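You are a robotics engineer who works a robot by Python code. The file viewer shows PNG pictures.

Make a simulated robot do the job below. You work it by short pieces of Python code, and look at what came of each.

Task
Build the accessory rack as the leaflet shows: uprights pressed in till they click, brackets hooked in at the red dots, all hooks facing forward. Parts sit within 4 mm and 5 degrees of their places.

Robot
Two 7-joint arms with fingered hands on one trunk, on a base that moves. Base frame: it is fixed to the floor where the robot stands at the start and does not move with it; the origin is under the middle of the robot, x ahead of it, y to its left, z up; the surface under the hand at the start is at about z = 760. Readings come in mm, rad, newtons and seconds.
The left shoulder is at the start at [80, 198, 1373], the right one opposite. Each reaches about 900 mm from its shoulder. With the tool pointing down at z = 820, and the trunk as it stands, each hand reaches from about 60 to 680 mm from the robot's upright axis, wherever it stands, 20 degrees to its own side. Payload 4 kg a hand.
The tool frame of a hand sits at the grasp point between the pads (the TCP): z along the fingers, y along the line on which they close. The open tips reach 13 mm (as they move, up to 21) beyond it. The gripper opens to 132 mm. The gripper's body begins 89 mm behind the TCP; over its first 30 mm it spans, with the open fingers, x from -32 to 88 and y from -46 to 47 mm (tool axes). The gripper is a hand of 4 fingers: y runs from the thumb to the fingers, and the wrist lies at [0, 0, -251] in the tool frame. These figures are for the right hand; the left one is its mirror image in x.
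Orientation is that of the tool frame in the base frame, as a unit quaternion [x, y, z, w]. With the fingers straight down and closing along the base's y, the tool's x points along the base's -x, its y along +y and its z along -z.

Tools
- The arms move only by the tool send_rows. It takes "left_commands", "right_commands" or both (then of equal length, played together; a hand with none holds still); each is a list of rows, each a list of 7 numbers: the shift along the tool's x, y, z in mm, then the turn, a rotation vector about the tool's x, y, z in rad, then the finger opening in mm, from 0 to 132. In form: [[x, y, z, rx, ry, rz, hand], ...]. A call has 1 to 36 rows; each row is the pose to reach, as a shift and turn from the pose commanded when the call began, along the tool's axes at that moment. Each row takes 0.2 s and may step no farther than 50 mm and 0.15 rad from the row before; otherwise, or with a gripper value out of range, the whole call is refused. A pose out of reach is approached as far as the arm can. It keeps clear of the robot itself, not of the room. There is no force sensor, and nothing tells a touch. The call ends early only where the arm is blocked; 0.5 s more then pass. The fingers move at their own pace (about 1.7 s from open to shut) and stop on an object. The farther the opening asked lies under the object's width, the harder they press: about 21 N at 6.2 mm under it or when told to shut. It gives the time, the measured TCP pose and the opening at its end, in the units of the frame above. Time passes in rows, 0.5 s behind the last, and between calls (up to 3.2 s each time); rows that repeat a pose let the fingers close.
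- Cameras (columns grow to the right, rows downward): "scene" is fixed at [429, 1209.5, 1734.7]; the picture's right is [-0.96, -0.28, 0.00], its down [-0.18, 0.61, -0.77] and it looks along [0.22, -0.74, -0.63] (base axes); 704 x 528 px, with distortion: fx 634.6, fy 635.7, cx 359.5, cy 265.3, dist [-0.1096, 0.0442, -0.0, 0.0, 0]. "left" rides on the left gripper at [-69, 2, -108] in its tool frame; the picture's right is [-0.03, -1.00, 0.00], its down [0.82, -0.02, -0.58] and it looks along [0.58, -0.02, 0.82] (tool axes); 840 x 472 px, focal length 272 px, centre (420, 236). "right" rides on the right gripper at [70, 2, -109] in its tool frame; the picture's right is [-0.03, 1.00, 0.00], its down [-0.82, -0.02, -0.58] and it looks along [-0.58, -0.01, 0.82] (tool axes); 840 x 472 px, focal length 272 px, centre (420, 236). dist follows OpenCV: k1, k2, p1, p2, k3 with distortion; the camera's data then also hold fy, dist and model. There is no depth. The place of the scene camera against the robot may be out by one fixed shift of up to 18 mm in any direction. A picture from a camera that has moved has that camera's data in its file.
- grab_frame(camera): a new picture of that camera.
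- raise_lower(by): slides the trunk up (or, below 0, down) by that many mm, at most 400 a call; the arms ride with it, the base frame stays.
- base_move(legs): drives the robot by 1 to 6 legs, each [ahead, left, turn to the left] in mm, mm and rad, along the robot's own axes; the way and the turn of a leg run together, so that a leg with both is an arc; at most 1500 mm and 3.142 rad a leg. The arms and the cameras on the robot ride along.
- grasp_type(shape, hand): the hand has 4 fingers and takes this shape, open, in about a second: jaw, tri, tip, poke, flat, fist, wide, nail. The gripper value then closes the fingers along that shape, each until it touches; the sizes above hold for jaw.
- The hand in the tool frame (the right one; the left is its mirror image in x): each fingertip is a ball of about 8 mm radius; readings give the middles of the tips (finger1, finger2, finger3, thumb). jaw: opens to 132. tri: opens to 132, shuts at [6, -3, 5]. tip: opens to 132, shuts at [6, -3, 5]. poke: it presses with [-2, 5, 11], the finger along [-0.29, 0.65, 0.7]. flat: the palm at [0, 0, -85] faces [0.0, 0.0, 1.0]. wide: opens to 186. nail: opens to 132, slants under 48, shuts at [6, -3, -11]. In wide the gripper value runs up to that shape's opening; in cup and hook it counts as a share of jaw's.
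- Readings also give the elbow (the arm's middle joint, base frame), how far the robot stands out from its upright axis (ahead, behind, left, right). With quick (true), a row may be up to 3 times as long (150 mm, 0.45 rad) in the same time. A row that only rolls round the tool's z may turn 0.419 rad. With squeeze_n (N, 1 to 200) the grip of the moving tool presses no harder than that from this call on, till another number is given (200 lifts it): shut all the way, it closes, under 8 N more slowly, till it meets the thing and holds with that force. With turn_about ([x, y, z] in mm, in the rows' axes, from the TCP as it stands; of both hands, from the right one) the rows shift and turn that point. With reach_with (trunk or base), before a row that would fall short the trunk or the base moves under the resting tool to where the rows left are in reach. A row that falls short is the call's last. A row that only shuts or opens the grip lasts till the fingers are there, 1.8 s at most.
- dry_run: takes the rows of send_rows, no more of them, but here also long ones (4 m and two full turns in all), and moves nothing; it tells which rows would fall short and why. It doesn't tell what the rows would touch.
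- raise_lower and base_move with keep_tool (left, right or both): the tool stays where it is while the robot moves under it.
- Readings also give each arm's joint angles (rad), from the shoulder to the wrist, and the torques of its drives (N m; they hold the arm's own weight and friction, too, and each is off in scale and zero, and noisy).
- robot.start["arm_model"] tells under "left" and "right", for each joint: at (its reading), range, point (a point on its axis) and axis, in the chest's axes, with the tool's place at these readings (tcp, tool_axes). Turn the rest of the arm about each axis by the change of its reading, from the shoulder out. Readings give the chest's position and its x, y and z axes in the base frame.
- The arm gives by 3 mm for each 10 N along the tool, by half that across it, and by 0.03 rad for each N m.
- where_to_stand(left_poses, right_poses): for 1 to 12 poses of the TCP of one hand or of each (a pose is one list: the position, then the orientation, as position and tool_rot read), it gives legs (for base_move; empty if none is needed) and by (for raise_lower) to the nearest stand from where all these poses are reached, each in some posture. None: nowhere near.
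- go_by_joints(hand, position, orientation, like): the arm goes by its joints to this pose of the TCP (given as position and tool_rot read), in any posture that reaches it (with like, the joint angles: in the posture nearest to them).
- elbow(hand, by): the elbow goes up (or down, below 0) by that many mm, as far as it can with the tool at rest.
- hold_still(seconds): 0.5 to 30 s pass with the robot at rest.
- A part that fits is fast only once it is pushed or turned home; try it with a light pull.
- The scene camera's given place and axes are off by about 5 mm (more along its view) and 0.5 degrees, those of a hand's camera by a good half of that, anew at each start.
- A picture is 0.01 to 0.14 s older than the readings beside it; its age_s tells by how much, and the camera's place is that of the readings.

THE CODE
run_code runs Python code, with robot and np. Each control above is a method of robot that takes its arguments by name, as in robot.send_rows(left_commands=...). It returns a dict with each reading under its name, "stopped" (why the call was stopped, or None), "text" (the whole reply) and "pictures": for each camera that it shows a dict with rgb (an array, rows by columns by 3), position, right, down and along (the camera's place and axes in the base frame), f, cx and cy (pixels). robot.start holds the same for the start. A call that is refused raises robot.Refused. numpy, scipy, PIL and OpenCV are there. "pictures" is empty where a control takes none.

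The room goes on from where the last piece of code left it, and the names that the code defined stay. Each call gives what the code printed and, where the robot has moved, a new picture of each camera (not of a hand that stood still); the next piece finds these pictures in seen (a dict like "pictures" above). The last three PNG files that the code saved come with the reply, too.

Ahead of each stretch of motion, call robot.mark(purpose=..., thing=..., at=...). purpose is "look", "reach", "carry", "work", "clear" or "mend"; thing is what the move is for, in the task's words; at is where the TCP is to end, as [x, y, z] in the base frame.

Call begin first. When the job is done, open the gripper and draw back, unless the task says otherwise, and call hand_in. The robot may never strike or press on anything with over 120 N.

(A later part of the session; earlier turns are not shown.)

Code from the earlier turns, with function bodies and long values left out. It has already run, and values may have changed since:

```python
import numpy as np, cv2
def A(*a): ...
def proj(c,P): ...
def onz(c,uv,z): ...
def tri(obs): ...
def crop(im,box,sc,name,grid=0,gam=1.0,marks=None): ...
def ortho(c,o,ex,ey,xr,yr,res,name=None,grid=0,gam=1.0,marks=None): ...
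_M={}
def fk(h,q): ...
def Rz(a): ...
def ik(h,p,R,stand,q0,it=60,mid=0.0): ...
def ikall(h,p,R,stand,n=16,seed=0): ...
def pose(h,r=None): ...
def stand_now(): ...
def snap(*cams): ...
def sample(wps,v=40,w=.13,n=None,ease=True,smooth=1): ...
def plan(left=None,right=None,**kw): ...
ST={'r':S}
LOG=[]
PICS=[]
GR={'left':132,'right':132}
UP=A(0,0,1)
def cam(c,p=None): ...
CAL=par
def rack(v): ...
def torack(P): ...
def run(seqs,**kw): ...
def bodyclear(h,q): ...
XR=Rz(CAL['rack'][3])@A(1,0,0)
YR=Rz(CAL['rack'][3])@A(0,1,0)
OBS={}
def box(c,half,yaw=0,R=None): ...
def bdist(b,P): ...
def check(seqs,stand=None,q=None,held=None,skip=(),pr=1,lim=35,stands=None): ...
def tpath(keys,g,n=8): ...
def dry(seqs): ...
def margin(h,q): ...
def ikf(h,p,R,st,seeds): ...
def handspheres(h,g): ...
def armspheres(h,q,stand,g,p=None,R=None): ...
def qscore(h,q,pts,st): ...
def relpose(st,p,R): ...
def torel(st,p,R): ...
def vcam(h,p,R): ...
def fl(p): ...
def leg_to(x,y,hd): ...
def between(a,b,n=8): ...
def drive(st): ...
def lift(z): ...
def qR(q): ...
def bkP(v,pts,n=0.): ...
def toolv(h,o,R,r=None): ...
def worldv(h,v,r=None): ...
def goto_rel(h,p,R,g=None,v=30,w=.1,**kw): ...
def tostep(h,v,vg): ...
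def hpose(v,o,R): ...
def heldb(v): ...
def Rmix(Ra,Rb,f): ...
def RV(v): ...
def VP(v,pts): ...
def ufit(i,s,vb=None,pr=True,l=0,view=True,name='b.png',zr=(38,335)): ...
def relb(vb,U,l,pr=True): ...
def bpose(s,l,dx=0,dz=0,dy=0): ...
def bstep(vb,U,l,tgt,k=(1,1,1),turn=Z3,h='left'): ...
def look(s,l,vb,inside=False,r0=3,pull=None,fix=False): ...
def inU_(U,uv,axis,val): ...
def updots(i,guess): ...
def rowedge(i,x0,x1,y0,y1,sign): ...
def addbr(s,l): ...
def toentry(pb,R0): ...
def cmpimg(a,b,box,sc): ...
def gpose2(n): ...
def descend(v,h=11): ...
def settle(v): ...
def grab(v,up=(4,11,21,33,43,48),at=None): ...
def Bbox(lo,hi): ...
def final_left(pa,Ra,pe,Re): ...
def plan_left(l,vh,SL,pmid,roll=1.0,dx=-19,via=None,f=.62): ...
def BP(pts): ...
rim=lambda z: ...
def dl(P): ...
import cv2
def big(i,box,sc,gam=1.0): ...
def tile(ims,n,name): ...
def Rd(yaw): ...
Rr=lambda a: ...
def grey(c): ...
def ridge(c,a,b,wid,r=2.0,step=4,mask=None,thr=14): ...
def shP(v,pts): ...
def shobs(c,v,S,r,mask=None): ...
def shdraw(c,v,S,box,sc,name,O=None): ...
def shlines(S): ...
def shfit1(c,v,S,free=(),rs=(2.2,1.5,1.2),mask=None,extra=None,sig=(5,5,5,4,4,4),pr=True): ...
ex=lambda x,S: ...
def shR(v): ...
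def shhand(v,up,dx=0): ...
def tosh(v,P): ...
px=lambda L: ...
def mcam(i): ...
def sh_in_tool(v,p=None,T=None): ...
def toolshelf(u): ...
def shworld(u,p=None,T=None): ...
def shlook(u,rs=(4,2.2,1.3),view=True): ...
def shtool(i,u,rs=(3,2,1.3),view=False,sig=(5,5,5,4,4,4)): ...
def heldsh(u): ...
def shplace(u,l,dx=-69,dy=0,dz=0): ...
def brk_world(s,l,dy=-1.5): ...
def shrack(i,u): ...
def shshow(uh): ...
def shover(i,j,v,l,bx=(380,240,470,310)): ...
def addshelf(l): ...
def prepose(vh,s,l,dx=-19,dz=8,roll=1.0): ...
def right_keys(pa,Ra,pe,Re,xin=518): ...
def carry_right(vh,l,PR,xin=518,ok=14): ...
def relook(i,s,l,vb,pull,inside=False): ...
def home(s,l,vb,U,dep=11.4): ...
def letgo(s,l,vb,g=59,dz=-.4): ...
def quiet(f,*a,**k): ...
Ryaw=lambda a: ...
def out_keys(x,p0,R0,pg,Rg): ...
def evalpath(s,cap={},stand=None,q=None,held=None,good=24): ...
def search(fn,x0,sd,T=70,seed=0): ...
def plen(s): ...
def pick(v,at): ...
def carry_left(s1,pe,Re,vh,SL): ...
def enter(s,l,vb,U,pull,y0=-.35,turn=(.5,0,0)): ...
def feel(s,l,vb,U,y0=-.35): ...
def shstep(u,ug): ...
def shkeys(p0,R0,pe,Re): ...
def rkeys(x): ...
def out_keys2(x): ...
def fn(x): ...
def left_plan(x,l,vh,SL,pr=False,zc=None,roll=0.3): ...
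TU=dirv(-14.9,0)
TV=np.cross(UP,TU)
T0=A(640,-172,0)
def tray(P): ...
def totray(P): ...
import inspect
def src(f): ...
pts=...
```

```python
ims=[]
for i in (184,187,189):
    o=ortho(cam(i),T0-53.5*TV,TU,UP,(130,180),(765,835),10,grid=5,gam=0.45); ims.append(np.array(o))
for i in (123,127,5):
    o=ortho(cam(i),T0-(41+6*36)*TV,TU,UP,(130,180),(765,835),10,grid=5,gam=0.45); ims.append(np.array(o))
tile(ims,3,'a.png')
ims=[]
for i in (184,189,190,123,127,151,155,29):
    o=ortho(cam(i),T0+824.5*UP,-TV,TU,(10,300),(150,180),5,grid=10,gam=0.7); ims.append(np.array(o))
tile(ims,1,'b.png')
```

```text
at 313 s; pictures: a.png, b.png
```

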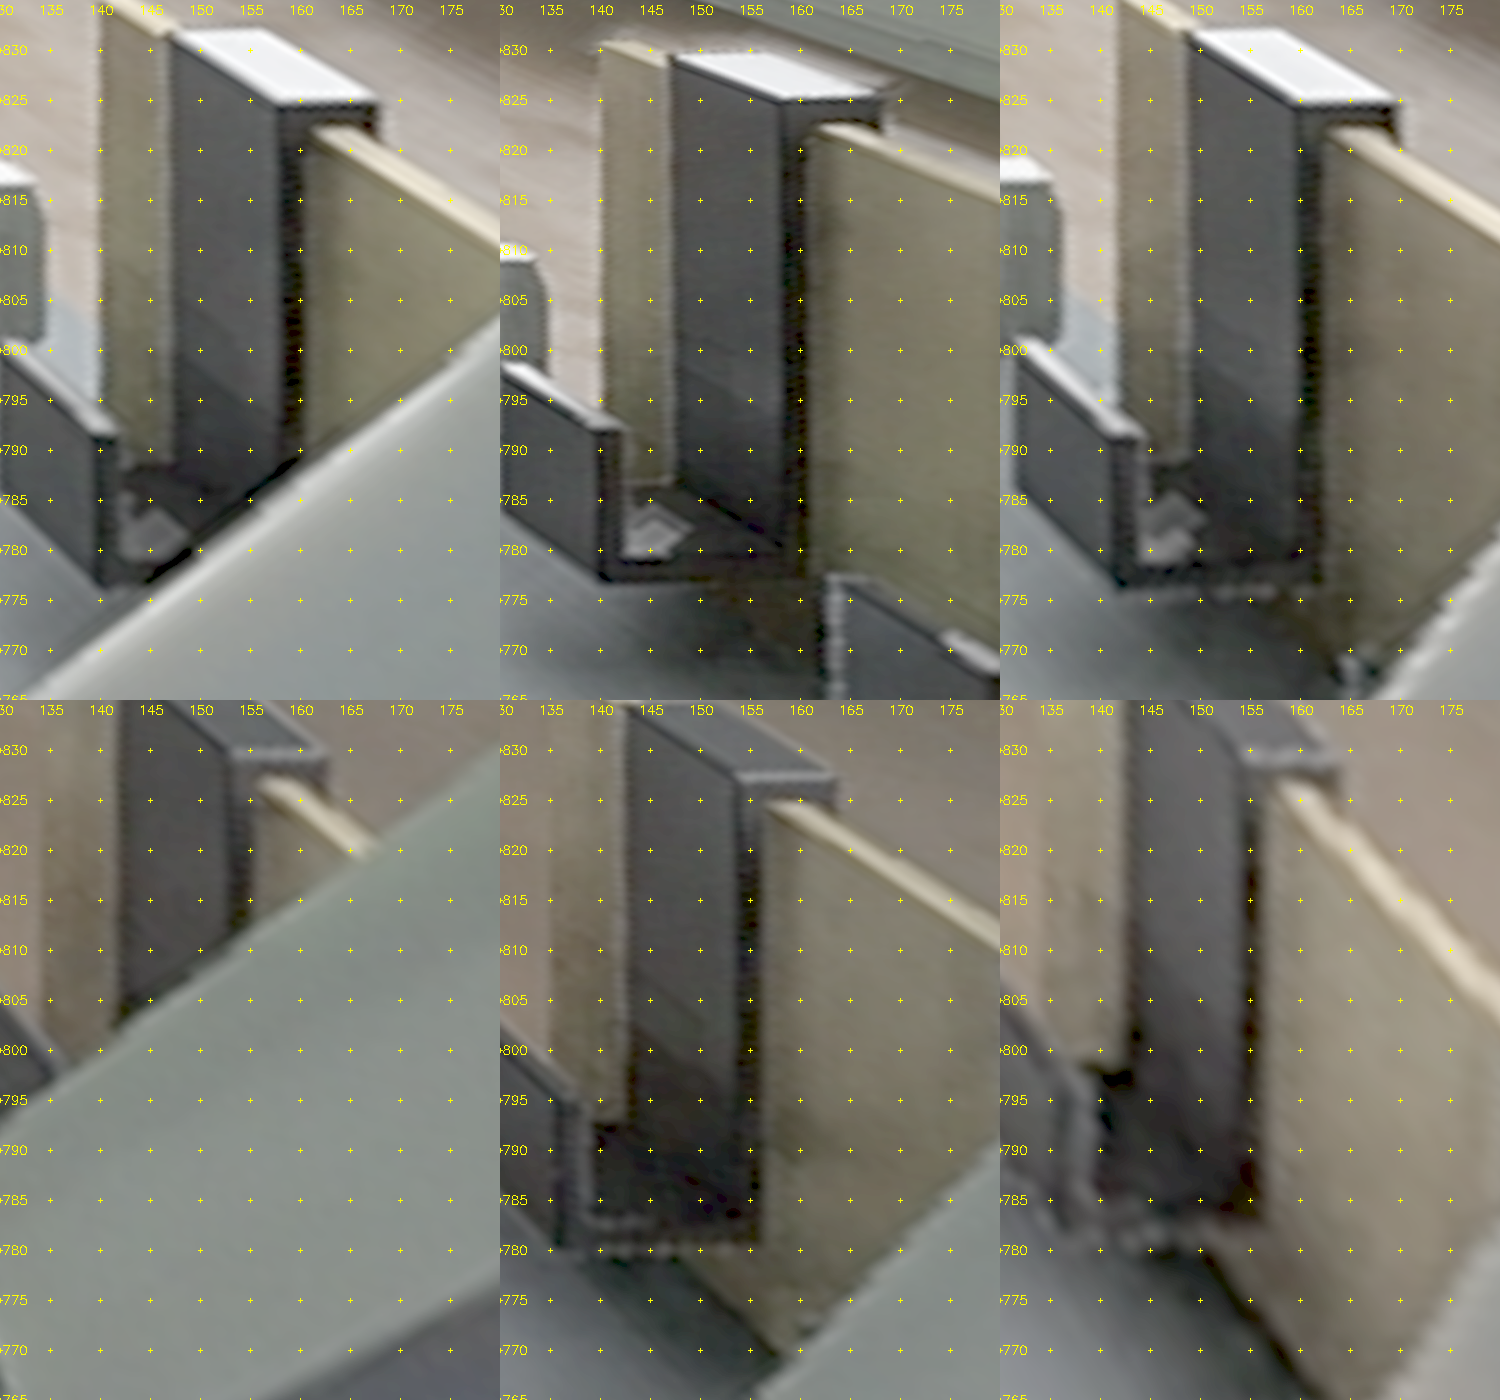

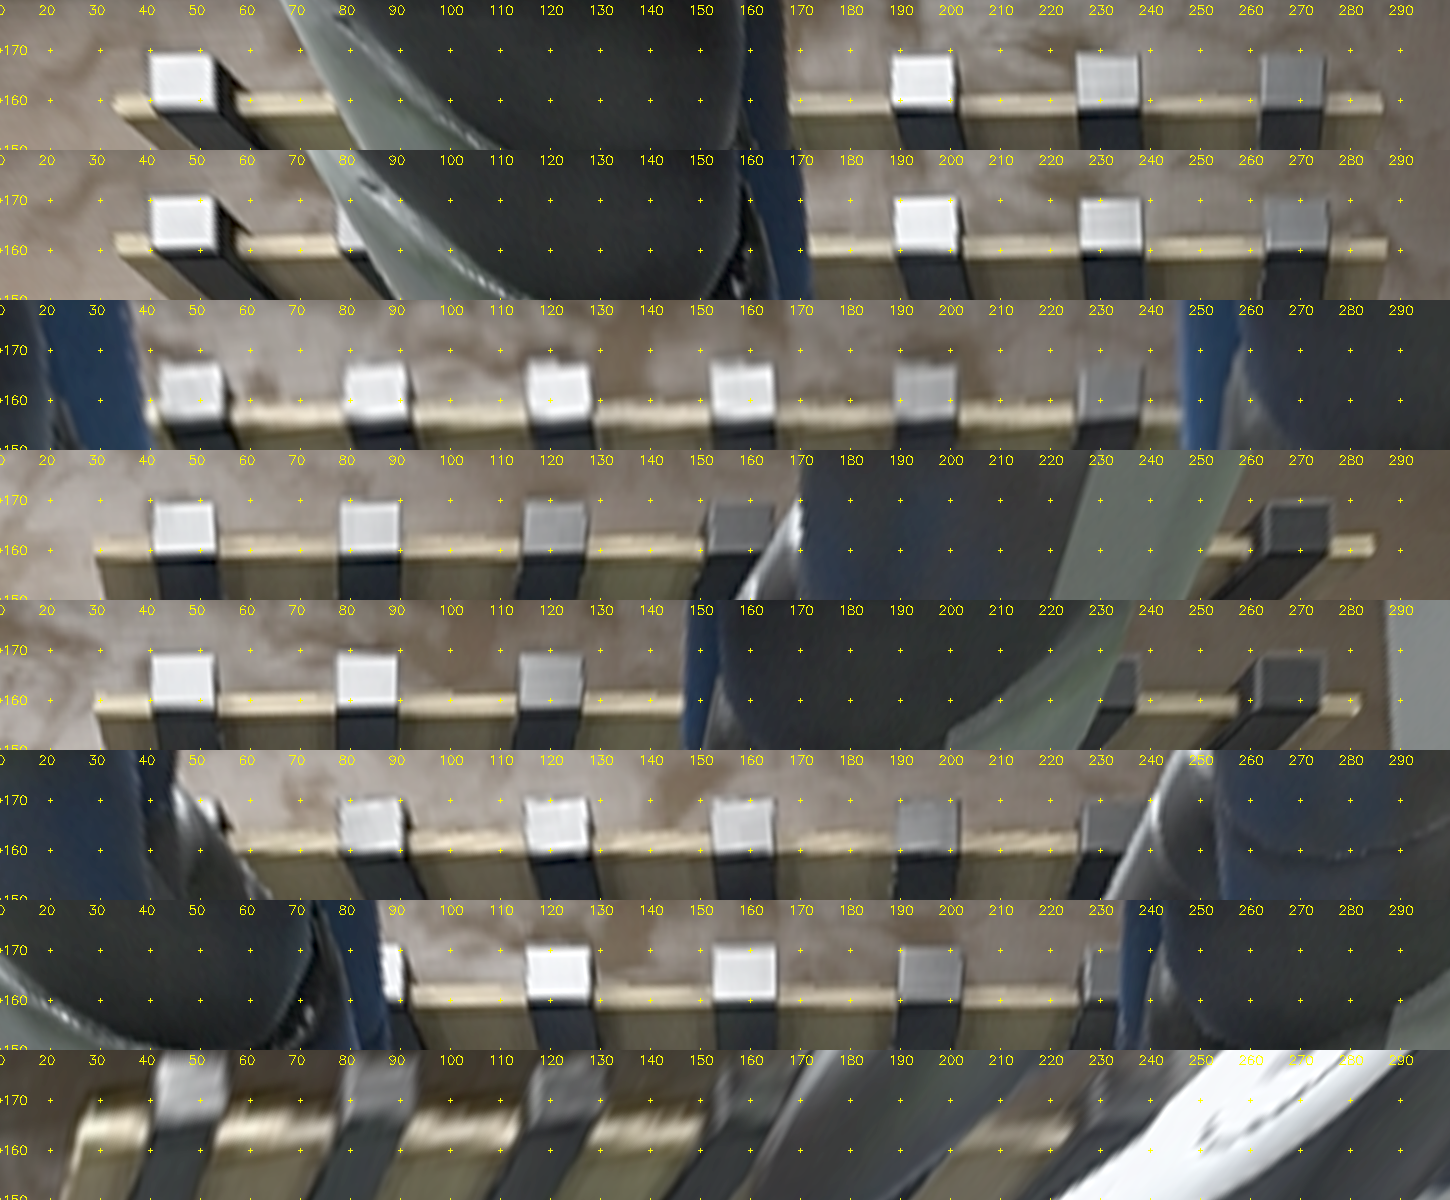

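```python
for h in('left','right'):
    m=_M[h]; 
    print(h,[ (np.round(x,2).tolist() if not isinstance(x,(dict,)) else x) for x in (m if isinstance(m,(list,tuple)) else m.values())])
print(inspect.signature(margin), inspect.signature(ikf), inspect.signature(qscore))
r_=ikall('right',A(780,-370,820),Rd(75),(200,-160,0,1425)); print(r_)
print(ik('right',A(780,-370,820),Rd(75),(200,-160,0,1425),ST['r']['right_joint angles']))
print(stand_now(), rack(A(-113,-2,335)))
print(OBS['table'],OBS['wallshelf'],OBS['br12'],OBS['hooks'],OBS['tray'])
```

```text
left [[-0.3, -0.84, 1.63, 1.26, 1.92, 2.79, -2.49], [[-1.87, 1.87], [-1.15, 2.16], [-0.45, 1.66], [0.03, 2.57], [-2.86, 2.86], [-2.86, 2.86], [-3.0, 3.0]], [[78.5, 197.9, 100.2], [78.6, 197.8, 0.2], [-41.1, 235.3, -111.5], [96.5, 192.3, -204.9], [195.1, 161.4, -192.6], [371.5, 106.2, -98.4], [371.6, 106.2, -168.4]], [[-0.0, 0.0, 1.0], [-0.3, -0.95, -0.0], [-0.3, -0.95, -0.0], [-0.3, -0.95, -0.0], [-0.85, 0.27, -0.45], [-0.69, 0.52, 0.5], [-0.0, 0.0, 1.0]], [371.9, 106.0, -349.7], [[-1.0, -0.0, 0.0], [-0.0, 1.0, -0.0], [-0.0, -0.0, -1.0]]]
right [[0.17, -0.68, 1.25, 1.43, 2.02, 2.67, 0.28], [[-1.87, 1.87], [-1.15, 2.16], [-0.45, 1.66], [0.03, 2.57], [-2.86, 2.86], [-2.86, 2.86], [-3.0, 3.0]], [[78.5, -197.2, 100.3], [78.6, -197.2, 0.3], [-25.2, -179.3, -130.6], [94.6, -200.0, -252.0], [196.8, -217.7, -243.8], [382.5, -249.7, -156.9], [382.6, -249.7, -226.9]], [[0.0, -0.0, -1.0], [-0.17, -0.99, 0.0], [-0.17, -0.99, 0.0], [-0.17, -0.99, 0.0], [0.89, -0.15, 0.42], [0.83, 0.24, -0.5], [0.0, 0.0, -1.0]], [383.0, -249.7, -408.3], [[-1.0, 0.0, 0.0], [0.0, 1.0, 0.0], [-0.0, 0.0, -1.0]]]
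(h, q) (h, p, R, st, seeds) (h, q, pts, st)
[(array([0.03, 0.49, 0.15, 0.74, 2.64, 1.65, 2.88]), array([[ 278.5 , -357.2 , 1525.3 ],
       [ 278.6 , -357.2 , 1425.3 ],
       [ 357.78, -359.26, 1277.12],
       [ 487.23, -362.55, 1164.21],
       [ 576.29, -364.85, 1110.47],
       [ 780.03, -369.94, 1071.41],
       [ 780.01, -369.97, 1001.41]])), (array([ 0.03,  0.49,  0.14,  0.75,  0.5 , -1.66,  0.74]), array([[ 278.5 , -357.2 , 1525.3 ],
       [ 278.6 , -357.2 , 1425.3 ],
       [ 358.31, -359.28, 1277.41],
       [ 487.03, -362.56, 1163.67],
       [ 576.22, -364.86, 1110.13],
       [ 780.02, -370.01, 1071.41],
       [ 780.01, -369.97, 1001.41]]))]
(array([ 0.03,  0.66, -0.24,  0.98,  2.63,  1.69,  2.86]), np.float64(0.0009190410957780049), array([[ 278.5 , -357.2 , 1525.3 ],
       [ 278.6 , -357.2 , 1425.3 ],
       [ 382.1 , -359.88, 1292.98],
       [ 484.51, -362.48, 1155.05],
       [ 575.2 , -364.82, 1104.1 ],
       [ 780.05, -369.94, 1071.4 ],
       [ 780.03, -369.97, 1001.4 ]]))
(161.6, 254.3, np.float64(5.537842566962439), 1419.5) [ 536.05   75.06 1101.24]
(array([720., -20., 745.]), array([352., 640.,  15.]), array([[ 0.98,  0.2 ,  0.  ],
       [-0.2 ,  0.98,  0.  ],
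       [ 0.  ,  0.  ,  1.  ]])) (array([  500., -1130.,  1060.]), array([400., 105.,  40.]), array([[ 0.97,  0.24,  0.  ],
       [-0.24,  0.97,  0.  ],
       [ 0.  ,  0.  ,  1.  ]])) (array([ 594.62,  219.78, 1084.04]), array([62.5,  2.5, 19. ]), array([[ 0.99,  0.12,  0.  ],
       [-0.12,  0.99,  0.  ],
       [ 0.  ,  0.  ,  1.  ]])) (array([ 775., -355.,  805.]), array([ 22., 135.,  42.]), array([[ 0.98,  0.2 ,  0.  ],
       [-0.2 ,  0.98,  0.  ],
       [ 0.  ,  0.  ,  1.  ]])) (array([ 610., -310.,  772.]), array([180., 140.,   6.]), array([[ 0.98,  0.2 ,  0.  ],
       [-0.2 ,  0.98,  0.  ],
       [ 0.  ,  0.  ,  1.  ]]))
at 313 s; pictures: none, as the robot has not moved
```

```python
RNG=np.array(_M['right'][1] if isinstance(_M['right'],(list,tuple)) else list(_M['right'].values())[1])
def jm(q): return np.minimum(q-RNG[:,0],RNG[:,1]-q)
for z in (820,850,1095,1125,1160):
    out=[]
    for d in range(380,680,20):
        best=None
        for sd in ([0,.3,.15,.7,2.6,1.6,2.8],[0,-.3,.3,.7,2.2,2.4,2.8],[0,-.5,.6,.3,2.0,2.7,2.8]):
            q,e,_=ik('right',A(78.5+d,-197,z),Rd(90),(0,0,0,1422),sd,it=120,mid=0.05)
            if e<0.5 and(best is None or jm(q)[[1,2,3,5]].min()>jm(best)[[1,2,3,5]].min()): best=q
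        out.append((d,None if best is None else np.round(best[1:6],2).tolist()))
    print(z); 
    for o in out: print('  ',o)
```

```text
820
   (380, [-0.1, 0.46, 1.2, 2.53, 1.9])
   (400, [-0.03, 0.43, 1.14, 2.54, 1.88])
   (420, [0.06, 0.4, 1.07, 2.55, 1.85])
   (440, [0.14, 0.37, 0.99, 2.57, 1.82])
   (460, [0.24, 0.32, 0.92, 2.59, 1.78])
   (480, [0.34, 0.27, 0.83, 2.61, 1.73])
   (500, [0.46, 0.2, 0.73, 2.64, 1.67])
   (520, [0.6, 0.12, 0.6, 2.68, 1.58])
   (540, [0.84, -0.06, 0.42, 2.74, 1.42])
   (560, None)
   (580, None)
   (600, None)
   (620, None)
   (640, None)
   (660, None)
850
   (380, [-0.14, 0.53, 1.26, 2.47, 2.02])
   (400, [-0.07, 0.5, 1.2, 2.48, 2.0])
   (420, [0.01, 0.47, 1.13, 2.49, 1.98])
   (440, [0.1, 0.44, 1.06, 2.51, 1.95])
   (460, [0.19, 0.4, 0.98, 2.53, 1.91])
   (480, [0.29, 0.35, 0.9, 2.55, 1.87])
   (500, [0.39, 0.29, 0.82, 2.57, 1.81])
   (520, [0.51, 0.22, 0.71, 2.61, 1.74])
   (540, [0.66, 0.12, 0.59, 2.65, 1.64])
   (560, [0.93, -0.09, 0.39, 2.72, 1.46])
   (580, None)
   (600, None)
   (620, None)
   (640, None)
   (660, None)
1095
   (380, [-0.46, 1.62, 0.9, 1.87, 2.83])
   (400, [-0.35, 1.55, 0.85, 1.88, 2.82])
   (420, [-0.23, 1.46, 0.82, 1.88, 2.83])
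   (440, [-0.11, 1.36, 0.8, 1.88, 2.83])
   (460, [0.0, 1.27, 0.77, 1.91, 2.79])
   (480, [0.11, 1.18, 0.74, 1.95, 2.75])
   (500, [0.22, 1.07, 0.72, 1.99, 2.71])
   (520, [0.34, 0.96, 0.7, 2.03, 2.65])
   (540, [0.45, 0.84, 0.68, 2.08, 2.6])
   (560, [0.57, 0.72, 0.65, 2.14, 2.53])
   (580, [0.69, 0.63, 0.57, 2.22, 2.41])
   (600, [0.85, 0.39, 0.61, 2.25, 2.37])
   (620, [1.03, 0.21, 0.56, 2.33, 2.25])
   (640, [1.31, -0.07, 0.41, 2.47, 2.02])
   (660, None)
1125
   (380, None)
   (400, None)
   (420, None)
   (440, [-0.11, 1.54, 0.62, 1.88, 2.83])
   (460, [0.01, 1.43, 0.61, 1.88, 2.82])
   (480, [0.12, 1.31, 0.61, 1.9, 2.81])
   (500, [0.22, 1.27, 0.51, 2.01, 2.68])
   (520, [0.34, 1.13, 0.52, 2.03, 2.65])
   (540, [0.46, 0.99, 0.54, 2.06, 2.62])
   (560, [0.58, 0.83, 0.54, 2.1, 2.58])
   (580, [0.72, 0.67, 0.55, 2.15, 2.51])
   (600, [0.86, 0.49, 0.55, 2.2, 2.44])
   (620, [1.04, 0.26, 0.54, 2.27, 2.34])
   (640, [1.29, -0.01, 0.44, 2.4, 2.14])
   (660, None)
1160
   (380, None)
   (400, None)
   (420, None)
   (440, None)
   (460, [0.04, 1.59, 0.41, 1.88, 2.83])
   (480, [0.16, 1.48, 0.41, 1.9, 2.81])
   (500, [0.28, 1.33, 0.44, 1.89, 2.81])
   (520, [0.39, 1.19, 0.45, 1.92, 2.78])
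   (540, [0.5, 1.08, 0.42, 2.0, 2.69])
   (560, [0.62, 0.92, 0.44, 2.03, 2.65])
   (580, [0.75, 0.75, 0.47, 2.08, 2.6])
   (600, [0.9, 0.55, 0.49, 2.13, 2.53])
   (620, [1.07, 0.33, 0.49, 2.21, 2.43])
   (640, [1.32, 0.02, 0.46, 2.33, 2.26])
   (660, None)
at 313 s; pictures: none, as the robot has not moved
```

```python
TY_=np.degrees(np.arctan2(TU[1],TU[0])); RY=CAL['rack'][3]
OBS['rail']=box(tray(A(3,-8,778)),(168,2,11),TY_)
OBS['board']=box(tray(A(163.2,-158,795)),(2,129,28),TY_)
OBS['hooks']=box(tray(A(154,-158,800.5)),(14.5,117,24.5),TY_)
OBS['tray']=box(tray(A(0,-144,763.5)),(175,144,3.5),TY_)
HV=[-47-37*k for k in range(7)]
def hpick(v,dz=0): return tray(A(163.5,v,820.5+dz)),Rd(TY_-90)
def hplace(y,dz=0): return rack(A(-113,y-2,329+dz)),Rd(RY-90)
def stand_for(S,hd): o=Rz(hd)@A(78.5,-197.2,0); return (S[0]-o[0],S[1]-o[1],hd,1420.)
seeds=[[0,.3,.15,.7,2.6,1.6,-.3],[-.5,.3,1.,.6,2.0,2.7,-1.],[-.8,.5,.8,.5,2.1,2.6,0],[-.8,.5,.8,.5,2.1,2.6,1.5]]
def bestq(p,R,st):
    b=None
    for sd in seeds:
        q,e,_=ik('right',p,R,st,sd,it=120,mid=0.05)
        if e<.5 and (b is None or jm(q).min()>jm(b).min()): b=q
    return b
for hd in (0,15,25):
    print('heading',hd)
    for S_,tests in (((295,-395),[('rail',tray(A(3,-8,782)),Rd(TY_)),('railP',*hplace(0,25)),('p6',*hpick(-287)),('y96',*hplace(96,20)),('p01',*hpick(-65.5)),('y57',*hplace(57,20))]),
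                 ((275,-450),[('p23',*hpick(-139.5)),('y-19',*hplace(-19,20)),('p45',*hpick(-213.5)),('y-95',*hplace(-95,20))])):
        st=stand_for(S_,hd); print(' stand',np.round(st))
        for n,p,R in tests:
            q=bestq(p,R,st); print('   ',n,round(np.linalg.norm(p[:2]-A(S_))),None if q is None else (np.round(q,2).tolist(),round(bodyclear('right',q))))
```

```text
heading 0
 stand [ 216. -198.    0. 1420.]
    rail 407 ([-0.56, 0.05, 0.38, 0.99, 2.62, 1.71, -1.27], 79)
    railP 528 ([-1.1, 0.38, 1.16, 0.41, 2.14, 2.53, 0.21], 93)
    p6 440 ([0.22, 0.16, 0.33, 1.03, 2.56, 1.84, -0.54], 117)
    y96 619 ([-1.15, 1.03, 0.23, 0.58, 2.28, 2.34, 0.4], 113)
    p01 500 ([-0.24, 0.5, 0.08, 0.84, 2.62, 1.71, -0.02], 143)
    y57 582 ([-1.13, 0.71, 0.77, 0.4, 2.25, 2.38, 0.35], 100)
 stand [ 196. -253.    0. 1420.]
    p23 498 ([-0.2, 0.48, 0.09, 0.85, 2.62, 1.72, -0.06], 143)
    y-19 569 ([-1.1, 0.62, 0.87, 0.4, 2.22, 2.42, 0.29], 98)
    p45 469 ([-0.06, 0.32, 0.2, 0.97, 2.58, 1.8, -0.24], 127)
    y-95 498 ([-1.04, 0.19, 1.33, 0.43, 2.11, 2.56, 0.13], 94)
heading 15
 stand [ 168. -225.   15. 1420.]
    rail 407 ([-0.29, 0.05, 0.38, 1.0, 2.62, 1.71, -1.28], 77)
    railP 528 ([-0.84, 0.38, 1.16, 0.41, 2.13, 2.53, 0.2], 97)
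    p6 440 ([0.48, 0.15, 0.36, 1.01, 2.56, 1.84, -0.54], 123)
    y96 619 ([-0.89, 1.04, 0.23, 0.58, 2.27, 2.34, 0.4], 141)
    p01 500 ([0.02, 0.5, 0.1, 0.83, 2.62, 1.7, -0.02], 159)
    y57 582 ([-0.87, 0.7, 0.77, 0.4, 2.25, 2.38, 0.35], 120)
 stand [ 148. -280.   15. 1420.]
    p23 498 ([0.06, 0.48, 0.11, 0.84, 2.62, 1.71, -0.06], 159)
    y-19 569 ([-0.84, 0.62, 0.87, 0.4, 2.22, 2.42, 0.29], 115)
    p45 469 ([0.2, 0.31, 0.22, 0.95, 2.58, 1.79, -0.24], 141)
    y-95 498 ([-0.78, 0.19, 1.33, 0.43, 2.11, 2.57, 0.12], 90)
heading 25
 stand [ 141. -249.   25. 1420.]
    rail 407 ([-0.12, 0.05, 0.38, 1.0, 2.62, 1.71, -1.28], 81)
    railP 528 ([-0.66, 0.38, 1.16, 0.41, 2.13, 2.53, 0.2], 103)
    p6 440 ([0.66, 0.14, 0.37, 1.01, 2.56, 1.83, -0.54], 121)
    y96 619 ([-0.72, 1.04, 0.23, 0.58, 2.27, 2.34, 0.4], 159)
    p01 500 ([0.2, 0.49, 0.11, 0.81, 2.62, 1.7, -0.02], 169)
    y57 582 ([-0.7, 0.7, 0.77, 0.4, 2.25, 2.38, 0.35], 134)
 stand [ 121. -304.   25. 1420.]
    p23 498 ([0.23, 0.47, 0.13, 0.82, 2.62, 1.71, -0.06], 168)
    y-19 569 ([-0.66, 0.61, 0.87, 0.4, 2.22, 2.42, 0.29], 127)
    p45 469 ([0.37, 0.31, 0.23, 0.94, 2.58, 1.79, -0.23], 147)
    y-95 498 ([-0.61, 0.19, 1.33, 0.43, 2.11, 2.57, 0.12], 89)
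at 313 s; pictures: none, as the robot has not moved
```

```python
vis=sorted({tuple(np.round(A(r_['robot x, y, heading'])*A(1,1,57.3)/10)*10) for r_ in LOG if isinstance(r_,dict) and 'robot x, y, heading' in r_})
print([tuple(int(v) for v in x) for x in vis if x[1]<-100])
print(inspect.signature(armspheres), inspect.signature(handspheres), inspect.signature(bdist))
qL0=np.array(ST['r']['left_joint angles'])
x=armspheres('left',qL0,stand_now(),62) if len(inspect.signature(armspheres).parameters)>=4 else None
print(type(x), x if not hasattr(x,'shape') else x.shape)
```

```text
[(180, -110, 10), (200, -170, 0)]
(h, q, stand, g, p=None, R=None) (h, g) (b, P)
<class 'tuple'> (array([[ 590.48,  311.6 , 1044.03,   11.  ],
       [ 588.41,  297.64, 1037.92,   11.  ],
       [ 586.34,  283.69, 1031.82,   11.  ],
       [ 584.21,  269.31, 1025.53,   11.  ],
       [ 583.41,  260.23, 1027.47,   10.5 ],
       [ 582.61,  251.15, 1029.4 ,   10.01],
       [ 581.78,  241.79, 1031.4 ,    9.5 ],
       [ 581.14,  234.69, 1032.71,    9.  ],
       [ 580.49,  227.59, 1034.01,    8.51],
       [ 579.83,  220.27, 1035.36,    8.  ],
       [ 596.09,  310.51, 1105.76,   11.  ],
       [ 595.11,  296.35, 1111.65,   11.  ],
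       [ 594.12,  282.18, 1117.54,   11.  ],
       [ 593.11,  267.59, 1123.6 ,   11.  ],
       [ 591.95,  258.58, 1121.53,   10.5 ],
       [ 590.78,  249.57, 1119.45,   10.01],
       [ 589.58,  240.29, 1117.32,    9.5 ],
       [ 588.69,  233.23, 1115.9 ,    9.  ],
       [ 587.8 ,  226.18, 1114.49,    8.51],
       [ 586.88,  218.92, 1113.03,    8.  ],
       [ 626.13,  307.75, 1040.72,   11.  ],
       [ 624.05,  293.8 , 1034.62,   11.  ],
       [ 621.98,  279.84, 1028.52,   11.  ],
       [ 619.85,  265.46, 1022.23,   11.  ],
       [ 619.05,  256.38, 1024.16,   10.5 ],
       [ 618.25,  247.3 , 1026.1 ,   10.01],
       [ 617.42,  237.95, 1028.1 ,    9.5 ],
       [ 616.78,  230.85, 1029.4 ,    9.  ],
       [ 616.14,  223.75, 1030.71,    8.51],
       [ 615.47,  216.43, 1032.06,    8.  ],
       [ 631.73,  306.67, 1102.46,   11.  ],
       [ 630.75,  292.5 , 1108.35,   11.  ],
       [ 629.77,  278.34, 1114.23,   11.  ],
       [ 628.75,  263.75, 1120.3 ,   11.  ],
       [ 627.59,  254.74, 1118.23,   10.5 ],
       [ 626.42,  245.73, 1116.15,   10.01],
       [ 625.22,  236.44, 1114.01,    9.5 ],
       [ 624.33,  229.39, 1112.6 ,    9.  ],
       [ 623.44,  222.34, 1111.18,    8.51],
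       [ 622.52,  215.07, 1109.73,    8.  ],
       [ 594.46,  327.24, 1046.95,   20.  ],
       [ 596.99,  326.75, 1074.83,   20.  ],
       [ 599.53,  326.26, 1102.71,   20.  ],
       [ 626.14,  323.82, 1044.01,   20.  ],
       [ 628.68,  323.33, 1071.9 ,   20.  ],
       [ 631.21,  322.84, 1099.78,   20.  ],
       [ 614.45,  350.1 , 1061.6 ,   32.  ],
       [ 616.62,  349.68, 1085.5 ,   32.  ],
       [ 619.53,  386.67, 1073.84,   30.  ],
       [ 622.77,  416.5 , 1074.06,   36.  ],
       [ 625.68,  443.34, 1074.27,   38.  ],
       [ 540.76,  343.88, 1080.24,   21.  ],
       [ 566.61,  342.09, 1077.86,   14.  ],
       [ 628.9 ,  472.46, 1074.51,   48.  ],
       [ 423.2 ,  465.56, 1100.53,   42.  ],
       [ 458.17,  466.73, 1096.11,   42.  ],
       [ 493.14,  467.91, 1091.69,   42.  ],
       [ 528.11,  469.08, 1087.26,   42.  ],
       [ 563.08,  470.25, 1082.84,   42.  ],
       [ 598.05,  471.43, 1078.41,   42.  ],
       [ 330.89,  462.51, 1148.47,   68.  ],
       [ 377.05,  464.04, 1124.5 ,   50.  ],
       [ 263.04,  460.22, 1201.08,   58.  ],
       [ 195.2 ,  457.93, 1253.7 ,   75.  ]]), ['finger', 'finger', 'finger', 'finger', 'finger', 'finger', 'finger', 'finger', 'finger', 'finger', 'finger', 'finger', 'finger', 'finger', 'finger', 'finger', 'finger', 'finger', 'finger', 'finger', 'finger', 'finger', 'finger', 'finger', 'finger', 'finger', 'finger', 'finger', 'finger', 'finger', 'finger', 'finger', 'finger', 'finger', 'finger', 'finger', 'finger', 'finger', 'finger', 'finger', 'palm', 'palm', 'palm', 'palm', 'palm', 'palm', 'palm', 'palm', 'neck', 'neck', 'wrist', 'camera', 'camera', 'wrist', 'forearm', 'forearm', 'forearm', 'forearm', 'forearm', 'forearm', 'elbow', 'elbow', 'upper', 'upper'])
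at 313 s; pictures: none, as the robot has not moved
```

```python
c=cam(249)
for nm,uv in (('bin',(509,152)),('basket near rim',(560,225)),('basket far rim',(600,183))):
    print(nm,[np.round(onz(c,uv,z)).tolist() for z in (0,200,300,400,500)])
for i,uv in ((184,(60,160)),(197,(60,160))):
    pass
RL=np.array(_M['left'][1] if isinstance(_M['left'],(list,tuple)) else list(_M['left'].values())[1])
def wtool(h,q,st):
    t,T,_,_=fk(h,q); return relpose(st,t,T)
VP_=np.array([rack(A(-113,y-2,z)) for y in(-150,-76,0,76,150) for z in (318,350)])
def rhand_sph(st):
    out=[]
    for y in (-95,-19,57,96):
        p,R=hplace(y,10); q=bestq(p,R,st if y>0 else (st[0]-20,st[1]-55,st[2],st[3])); out.append(armspheres('right',q,st if y>0 else (st[0]-20,st[1]-55,st[2],st[3]),30)[0])
    return np.vstack(out)
def lcost(q,st,RS,pr=0):
    m=np.minimum(q-RL[:,0],RL[:,1]-q); c=(np.maximum(0,.15-m)**2).sum()*3000
    if m.min()<0: return 1e4+c
    c+=max(0,35-bodyclear('left',q))**2*.1
    res=[]
    for s in (st,(st[0]-20,st[1]-55,st[2],st[3])):
        p,R=wtool('left',q,s); v=vcam('left',p,R); Sx,_=armspheres('left',q,s,62)
        dz=(VP_-v['position'])@v['along']
        if dz.min()<40: return 5e3-dz.min()
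        uv=proj(v,VP_); c+=(np.maximum(0,30-uv[:,1])**2+np.maximum(0,uv[:,1]-150)**2+np.maximum(0,np.abs(uv[:,0]-420)-380)**2).sum()*.01
        rs=np.linalg.norm(proj(v,VP_+YR)-uv,axis=1); res.append(rs.min()); c+=8/rs.min()**2
        d=min((bdist(OBS[k],Sx[:,:3])-Sx[:,3]).min() for k in('shf1','br12','br-12','shf0','table','upL')); c+=max(0,80-d)**2*.05
        d2=(np.linalg.norm(Sx[:,None,:3]-RS[None,:,:3],axis=2)-Sx[:,3:4]-RS[None,:,3]).min(); c+=max(0,80-d2)**2*.05
        hand=Sx[:54]; rr=torel(s,A(0,0,0),np.eye(3)); hb=(hand[:,:3]-A(s[0],s[1],0))@Rz(s[2]); 
        c+=max(0,80-(np.hypot(np.maximum(hb[:,0]+55,0),np.maximum(np.abs(hb[:,1])-118,0))-hand[:,3]).min())**2*.05
    c+=((q-qL0)**2*A(1,1,1,1,1,1,.5)).sum()*1.5
    if pr: print('q',np.round(q,2),'tcp',np.round(p),'z',np.round(R[:,2],2),'cam',np.round(v['position']),'res',np.round(res,2),'d',round(d),round(d2),'col',round(bodyclear('left',q)))
    return c
LP={}
for hd in (5,15,25):
    st=stand_for((295,-395),hd); RS=rhand_sph(st)
    bs=None
    for sd in range(3):
        x=quiet(search,lambda q:lcost(q,st,RS),qL0+A(.6*sd,0,0,0,0,0,0),[.3]*7,T=7,seed=sd); cx=lcost(x,st,RS)
        if bs is None or cx<bs[0]: bs=(cx,x)
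    print(hd,round(bs[0],1)); lcost(bs[1],st,RS,1); LP[hd]=bs[1]
```

```text
bin [[523.0, -2001.0, 0.0], [512.0, -1630.0, 200.0], [507.0, -1444.0, 300.0], [501.0, -1259.0, 400.0], [496.0, -1073.0, 500.0]]
basket near rim [[216.0, -1363.0, 0.0], [240.0, -1065.0, 200.0], [253.0, -916.0, 300.0], [265.0, -767.0, 400.0], [277.0, -619.0, 500.0]]
basket far rim [[27.0, -1810.0, 0.0], [73.0, -1461.0, 200.0], [96.0, -1286.0, 300.0], [120.0, -1111.0, 400.0], [143.0, -937.0, 500.0]]
5 4960.0
15 105.1
q [ 1.22 -0.63  0.65  0.19  2.78 -2.74 -0.52] tcp [ 394. -138.  921.] z [ 0.89 -0.15  0.44] cam [ 260. -140.  931.] res [0.87 0.79] d 76 69 col 22
25 13.4
q [ 0.85 -0.27  0.88  0.3   2.63 -2.08 -0.07] tcp [ 427.  160. 1015.] z [ 0.93 -0.15  0.35] cam [ 297.  175. 1042.] res [1.24 1.17] d 91 99 col 47
at 313 s; pictures: none, as the robot has not moved
```

```python
STA=stand_for((295,-395),25); STB=stand_for((275,-450),25); RS=rhand_sph(STA)
def lc2(q):
    c=lcost(q,STA,RS); p,R=wtool('left',q,STA); v=vcam('left',p,R); return c+((v['position'][2]-1105)/30)**2+((v['position'][1]-105)/50)**2
qLp=search(lc2,LP[25],[.15]*7,T=25); lcost(qLp,STA,RS,1)
p,R=wtool('left',qLp,STA); print(np.round(proj(vcam('left',p,R),VP_)).tolist())
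print(np.round(wtool('left',qLp,stand_now())[0]))
```

```text
tries 2302 cost 21.5 [0.84, -0.35, 0.93, 0.35, 2.65, -2.14, -0.09]
q [ 0.84 -0.35  0.93  0.35  2.65 -2.14 -0.09] tcp [ 423.  134. 1023.] z [ 0.91 -0.2   0.36] cam [ 292.  151. 1047.] res [1.21 1.15] d 95 94 col 35
[[705.0, 74.0], [708.0, 29.0], [616.0, 89.0], [617.0, 45.0], [525.0, 105.0], [522.0, 62.0], [434.0, 120.0], [428.0, 78.0], [346.0, 136.0], [337.0, 94.0]]
[ 593.  567. 1022.]
at 313 s; pictures: none, as the robot has not moved
```

```python
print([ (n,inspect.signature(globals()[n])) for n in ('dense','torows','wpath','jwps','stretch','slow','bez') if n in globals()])
st0=stand_now(); p0,R0=pose('left'); pE,RE=wtool('left',qLp,st0)
keys=[(p0,R0),(p0+22*YR+1*UP,R0),(p0+60*YR+2*UP-2*XR,R0),(p0+170*YR-8*UP-10*XR,Rmix(R0,RE,.4)),(pE,RE)]
wp=tpath(keys,62); print(len(wp),len(wp[0]))
sL=sample(wp); print(len(sL),[round(np.linalg.norm(sL[i][0]-(sL[i-1][0] if i else p0))) for i in range(len(sL))])
Q,info,W=check({'left':sL}); print(Q if not isinstance(Q,dict) else {k:np.round(v[-1] if np.ndim(v)>1 else v,2) for k,v in Q.items()})
dry({'left':sL})
```

```text
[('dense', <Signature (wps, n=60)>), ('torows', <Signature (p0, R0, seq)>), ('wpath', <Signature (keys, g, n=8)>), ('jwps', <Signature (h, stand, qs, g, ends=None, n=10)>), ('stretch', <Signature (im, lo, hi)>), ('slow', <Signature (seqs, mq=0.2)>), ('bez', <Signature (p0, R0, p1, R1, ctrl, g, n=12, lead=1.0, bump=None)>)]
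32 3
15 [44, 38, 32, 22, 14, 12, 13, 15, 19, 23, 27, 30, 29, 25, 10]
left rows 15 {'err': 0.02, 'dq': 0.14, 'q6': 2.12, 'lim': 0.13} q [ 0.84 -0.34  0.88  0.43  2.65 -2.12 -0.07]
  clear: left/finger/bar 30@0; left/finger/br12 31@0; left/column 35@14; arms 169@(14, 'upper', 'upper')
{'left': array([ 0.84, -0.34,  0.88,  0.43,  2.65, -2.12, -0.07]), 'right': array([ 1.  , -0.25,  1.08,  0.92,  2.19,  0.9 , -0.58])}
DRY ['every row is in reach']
at 313 s; pictures: scene
```

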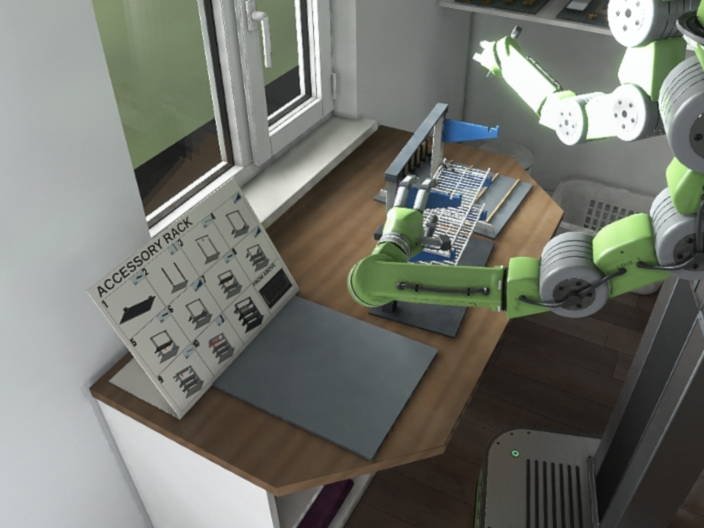

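```python
sq=plan(left=wp); sL=sq['left']; print(len(sL),[np.round(torack(sL[i][0])-torack(p0)).tolist() for i in range(5)])
Q,info,W=check(sq)
def arc(st0,leg,n=12):
    a,l,t=leg; out=[]
    for s in np.linspace(0,1,n+1)[1:]:
        th=t*s; k=1 if abs(th)<1e-6 else np.sin(th/2)/(th/2); d=Rz(st0[2]+np.degrees(th)/2)@A(a*s*k,l*s*k,0)
        out.append((st0[0]+d[0],st0[1]+d[1],st0[2]+np.degrees(th),st0[3]))
    return out
def drivecheck(sts,qs,held=None):
    W={}
    for i,s in enumerate(sts):
        for h,q in qs.items():
            Sx,nm=armspheres(h,q,s,GR[h])
            for k,b in OBS.items():
                d=bdist(b,Sx[:,:3])-Sx[:,3]; j=d.argmin()
                if d[j]<W.get((h,k),(150,))[0]: W[(h,k)]=(round(d[j]),i,nm[j])
    return sorted(W.items(),key=lambda x:x[1][0])
lg=leg_to(*STA[:3]); print(lg)
sts=arc(st0,lg,20); print(np.round(sts[::4]).tolist()); print(drivecheck(sts,Q))
```

```text
16 [[-0.0, 22.0, 1.0], [-2.0, 60.0, 2.0], [-4.0, 95.0, 2.0], [-6.0, 122.0, 0.0], [-7.0, 140.0, -1.0]]
left rows 16 {'err': 0.01, 'dq': 0.15, 'q6': 2.12, 'lim': 0.13} q [ 0.84 -0.34  0.88  0.43  2.65 -2.12 -0.07]
  clear: left/finger/br12 11@0; left/finger/bar 21@0; left/finger/upL 26@0; left/column 35@15; arms 169@(15, 'upper', 'upper')
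[-153.74213232261172, -482.73398458494836, 0.33967872674799326]
[[156.0, 229.0, 7.0, 1420.0], [140.0, 129.0, 10.0, 1420.0], [131.0, 29.0, 14.0, 1420.0], [128.0, -73.0, 18.0, 1420.0], [133.0, -174.0, 22.0, 1420.0]]
[(('left', 'br11'), (62, 14, 'finger')), (('left', 'rimF1'), (67, 13, 'finger')), (('left', 'shf1'), (71, 13, 'finger')), (('left', 'br12'), (76, 14, 'finger')), (('right', 'br-12'), (83, 0, 'forearm')), (('left', 'rimF0'), (128, 13, 'finger')), (('left', 'br10'), (134, 14, 'finger')), (('left', 'shf0'), (138, 13, 'finger'))]
at 313 s; pictures: none, as the robot has not moved
```

```python
def foot(st,z): return np.array([A(st[0],st[1],z)+Rz(st[2])@A(a,b,0) for a,b in((275,275),(275,-275),(-275,-275),(-275,275),(275,275))])
ims=[]
for i in (249,251,237):
    c=cam(i); im=np.ascontiguousarray(big(i,(0,0,840,528),1.5,.6))
    for st,col in((STB,(255,0,0)),):
        for z in (0,250):
            F_=foot(st,z); P=np.vstack([np.linspace(F_[k],F_[k+1],30) for k in range(4)]); P=P[(P-c['position'])@c['along']>100]
            for u in proj(c,P): cv2.circle(im,(int(u[0]*1.5),int(u[1]*1.5)),2,col if z==0 else (255,255,0),-1)
    ims.append(im)
tile(ims[:2],1,'a.png')
```

```text
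at 313 s; pictures: a.png
```

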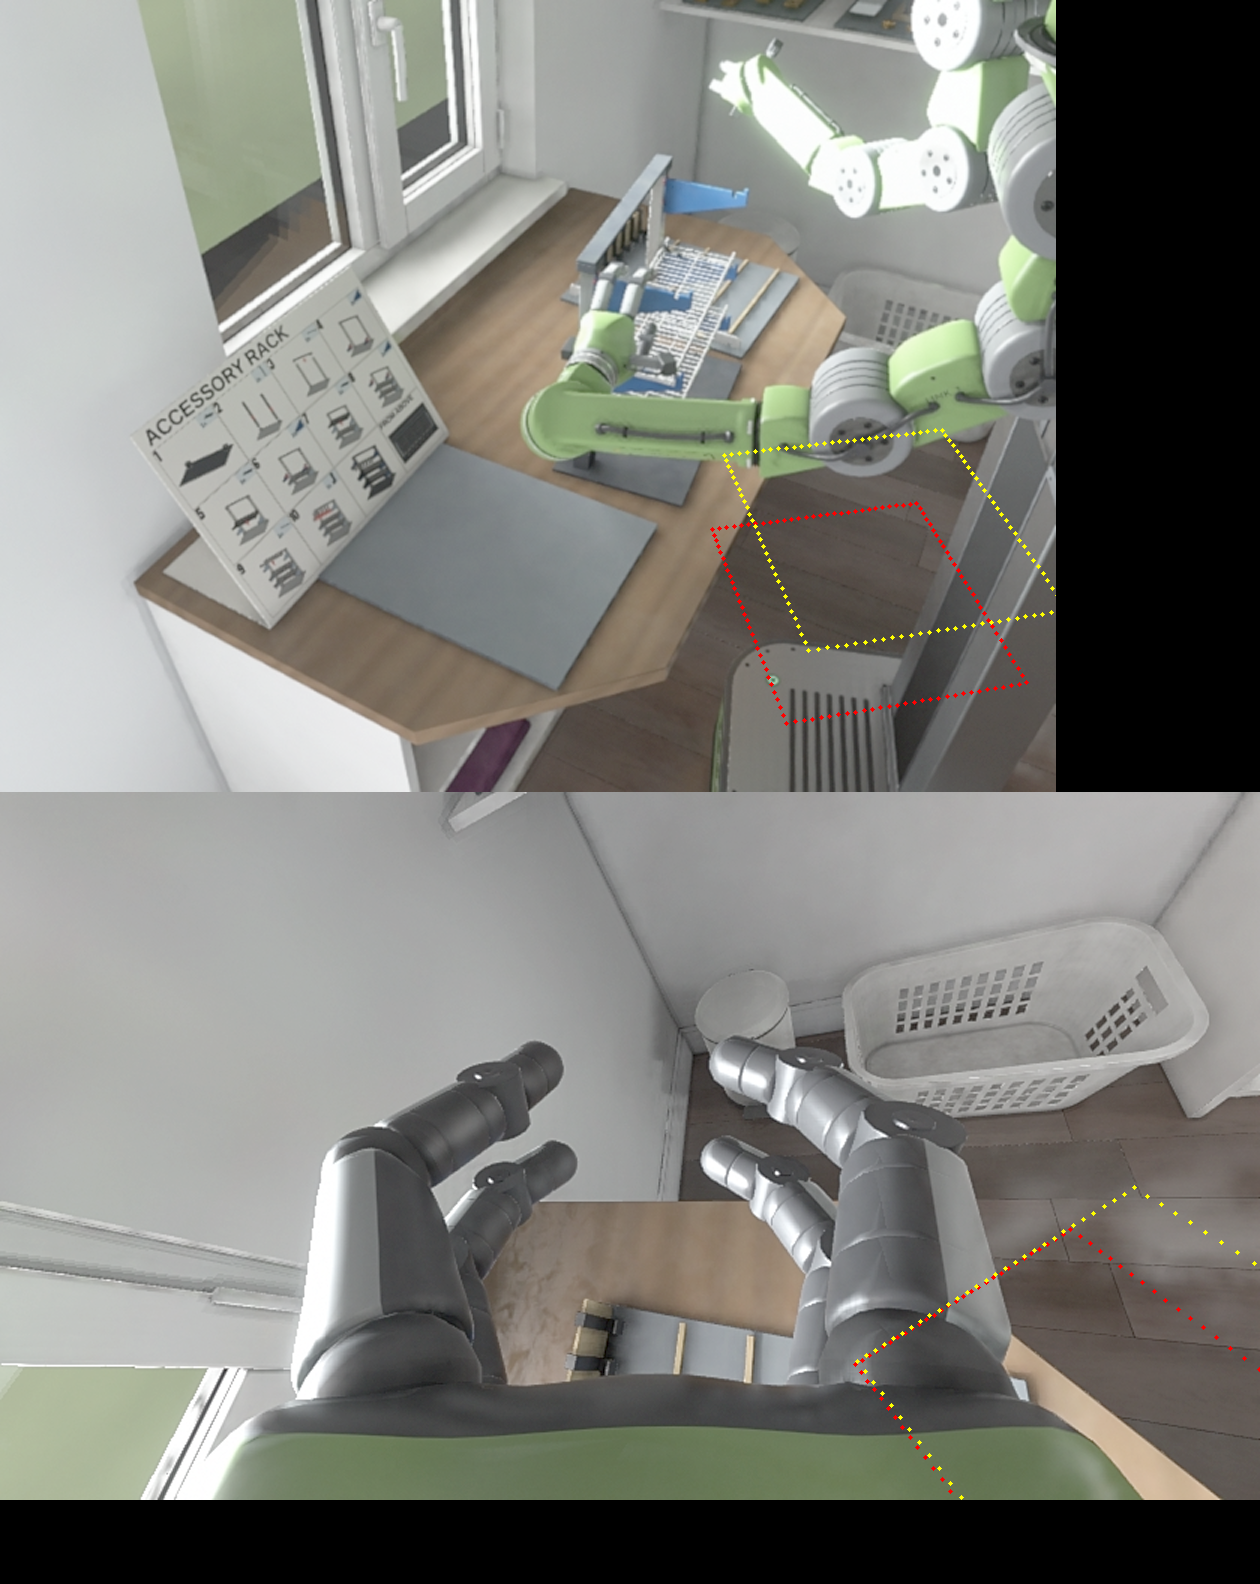

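```python
robot.mark(purpose='clear',thing='bracket',at=fl(pE))
r=run(sq)
print(np.round(r['left_joint angles'],2), round(bodyclear('left',r['left_joint angles'])))
qs={h:np.array(r[h+'_joint angles']) for h in('left','right')}
dc=drivecheck(arc(stand_now(),leg_to(*STA[:3]),20),qs); print(dc[:4])
if not r['stopped'] and dc[0][1][0]>45:
    robot.mark(purpose='reach',thing='rail',at=fl(tray(A(3,-8,782))))
    r=drive(STA); print(stand_now(),r['stopped'])
_=snap('left','right','scene'); print(len(PICS)-1)
```

```text
left err [ 0.83  1.06 -1.78] rot deg [-0.45 -0.07 -0.2 ] w 62.4
[ 0.83 -0.31  0.82  0.45  2.66 -2.12 -0.06] 41
[(('left', 'br11'), (62, 14, 'finger')), (('left', 'rimF1'), (67, 14, 'finger')), (('left', 'shf1'), (71, 13, 'finger')), (('left', 'br12'), (76, 14, 'finger'))]
(144.1, -243.0, np.float64(24.99924025740066), 1423.9) None
pic 252 left
pic 253 right
pic 254 scene
254
at 320 s; pictures: scene, right, left
```

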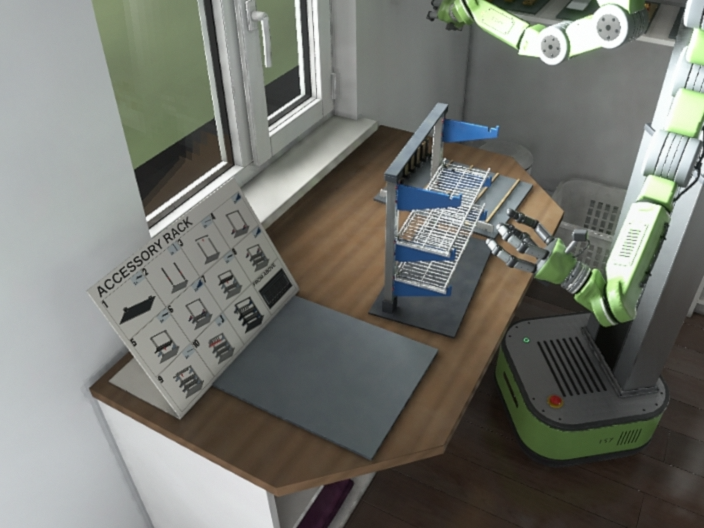

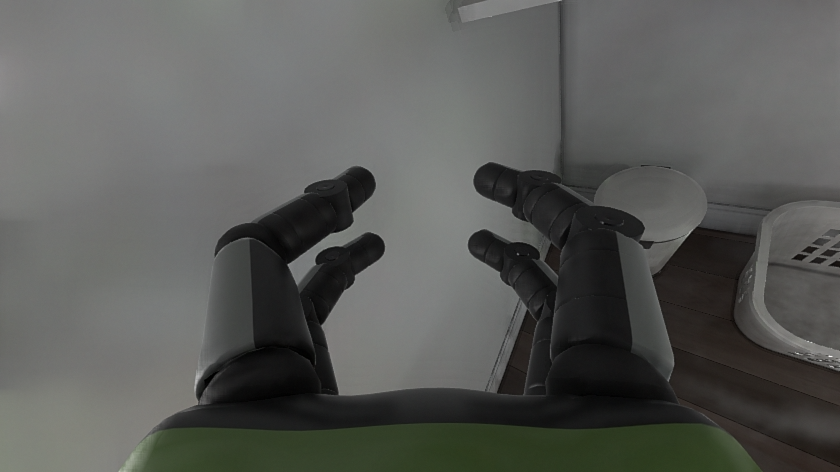

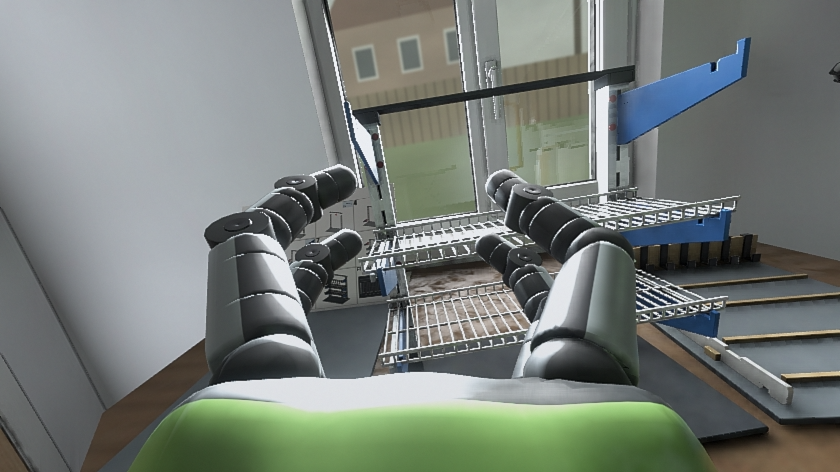

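```python
st=stand_now(); qr=np.array(ST['r']['right_joint angles']); pr0,Rr0=pose('right')
gR=tray(A(3,-8,782)); RgR=Rd(TY_)
pv=gR+70*UP; qv=bestq(pv,RgR,st); print(np.round(qv,2))
keys=[(pr0,Rr0)]+[wtool('right',qr*(1-s)+qv*s,st) for s in(.3,.6)]+[(pv+A(0,-25,25),Rmix(wtool('right',qr*.4+qv*.6,st)[1],RgR,.9)),(gR+32*UP,RgR)]
print([np.round(k[0]).tolist() for k in keys])
wp=tpath(keys,26); sq=plan(right=wp); Q,info,W=check(sq); dry(sq)
print([round(np.linalg.norm(sq['right'][i][0]-sq['right'][i-1][0])) for i in range(1,len(sq['right']))]); print([round(s[2]) for s in sq['right']])
```

```text
[-0.11 -0.09  0.55  1.15  2.49  1.99 -1.42]
[[760.0, -813.0, 1089.0], [823.0, -622.0, 992.0], [802.0, -412.0, 913.0], [641.0, -206.0, 877.0], [641.0, -181.0, 814.0]]
right rows 22 {'err': 0.01, 'dq': 0.12, 'q6': 0.92, 'lim': 0.19} q [-0.11 -0.21  1.03  0.52  2.67  1.59 -1.24]
  clear: right/column 4@15; right/finger/rail 19@21; right/finger/upR 24@21; right/finger/shf0 25@21; right/finger/rimB0 26@21; right/palm/upR 31@21; right/finger/tray 34@21; right/wrist/upR 34@21; arms 172@(1, 'upper', 'upper')
DRY ['every row is in reach']
[39, 39, 39, 39, 39, 39, 39, 39, 39, 38, 38, 38, 39, 39, 39, 38, 37, 37, 35, 31, 14]
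[26, 26, 26, 26, 26, 26, 26, 26, 26, 26, 26, 26, 26, 26, 26, 26, 26, 26, 26, 26, 26, 26]
at 320 s; pictures: scene
```

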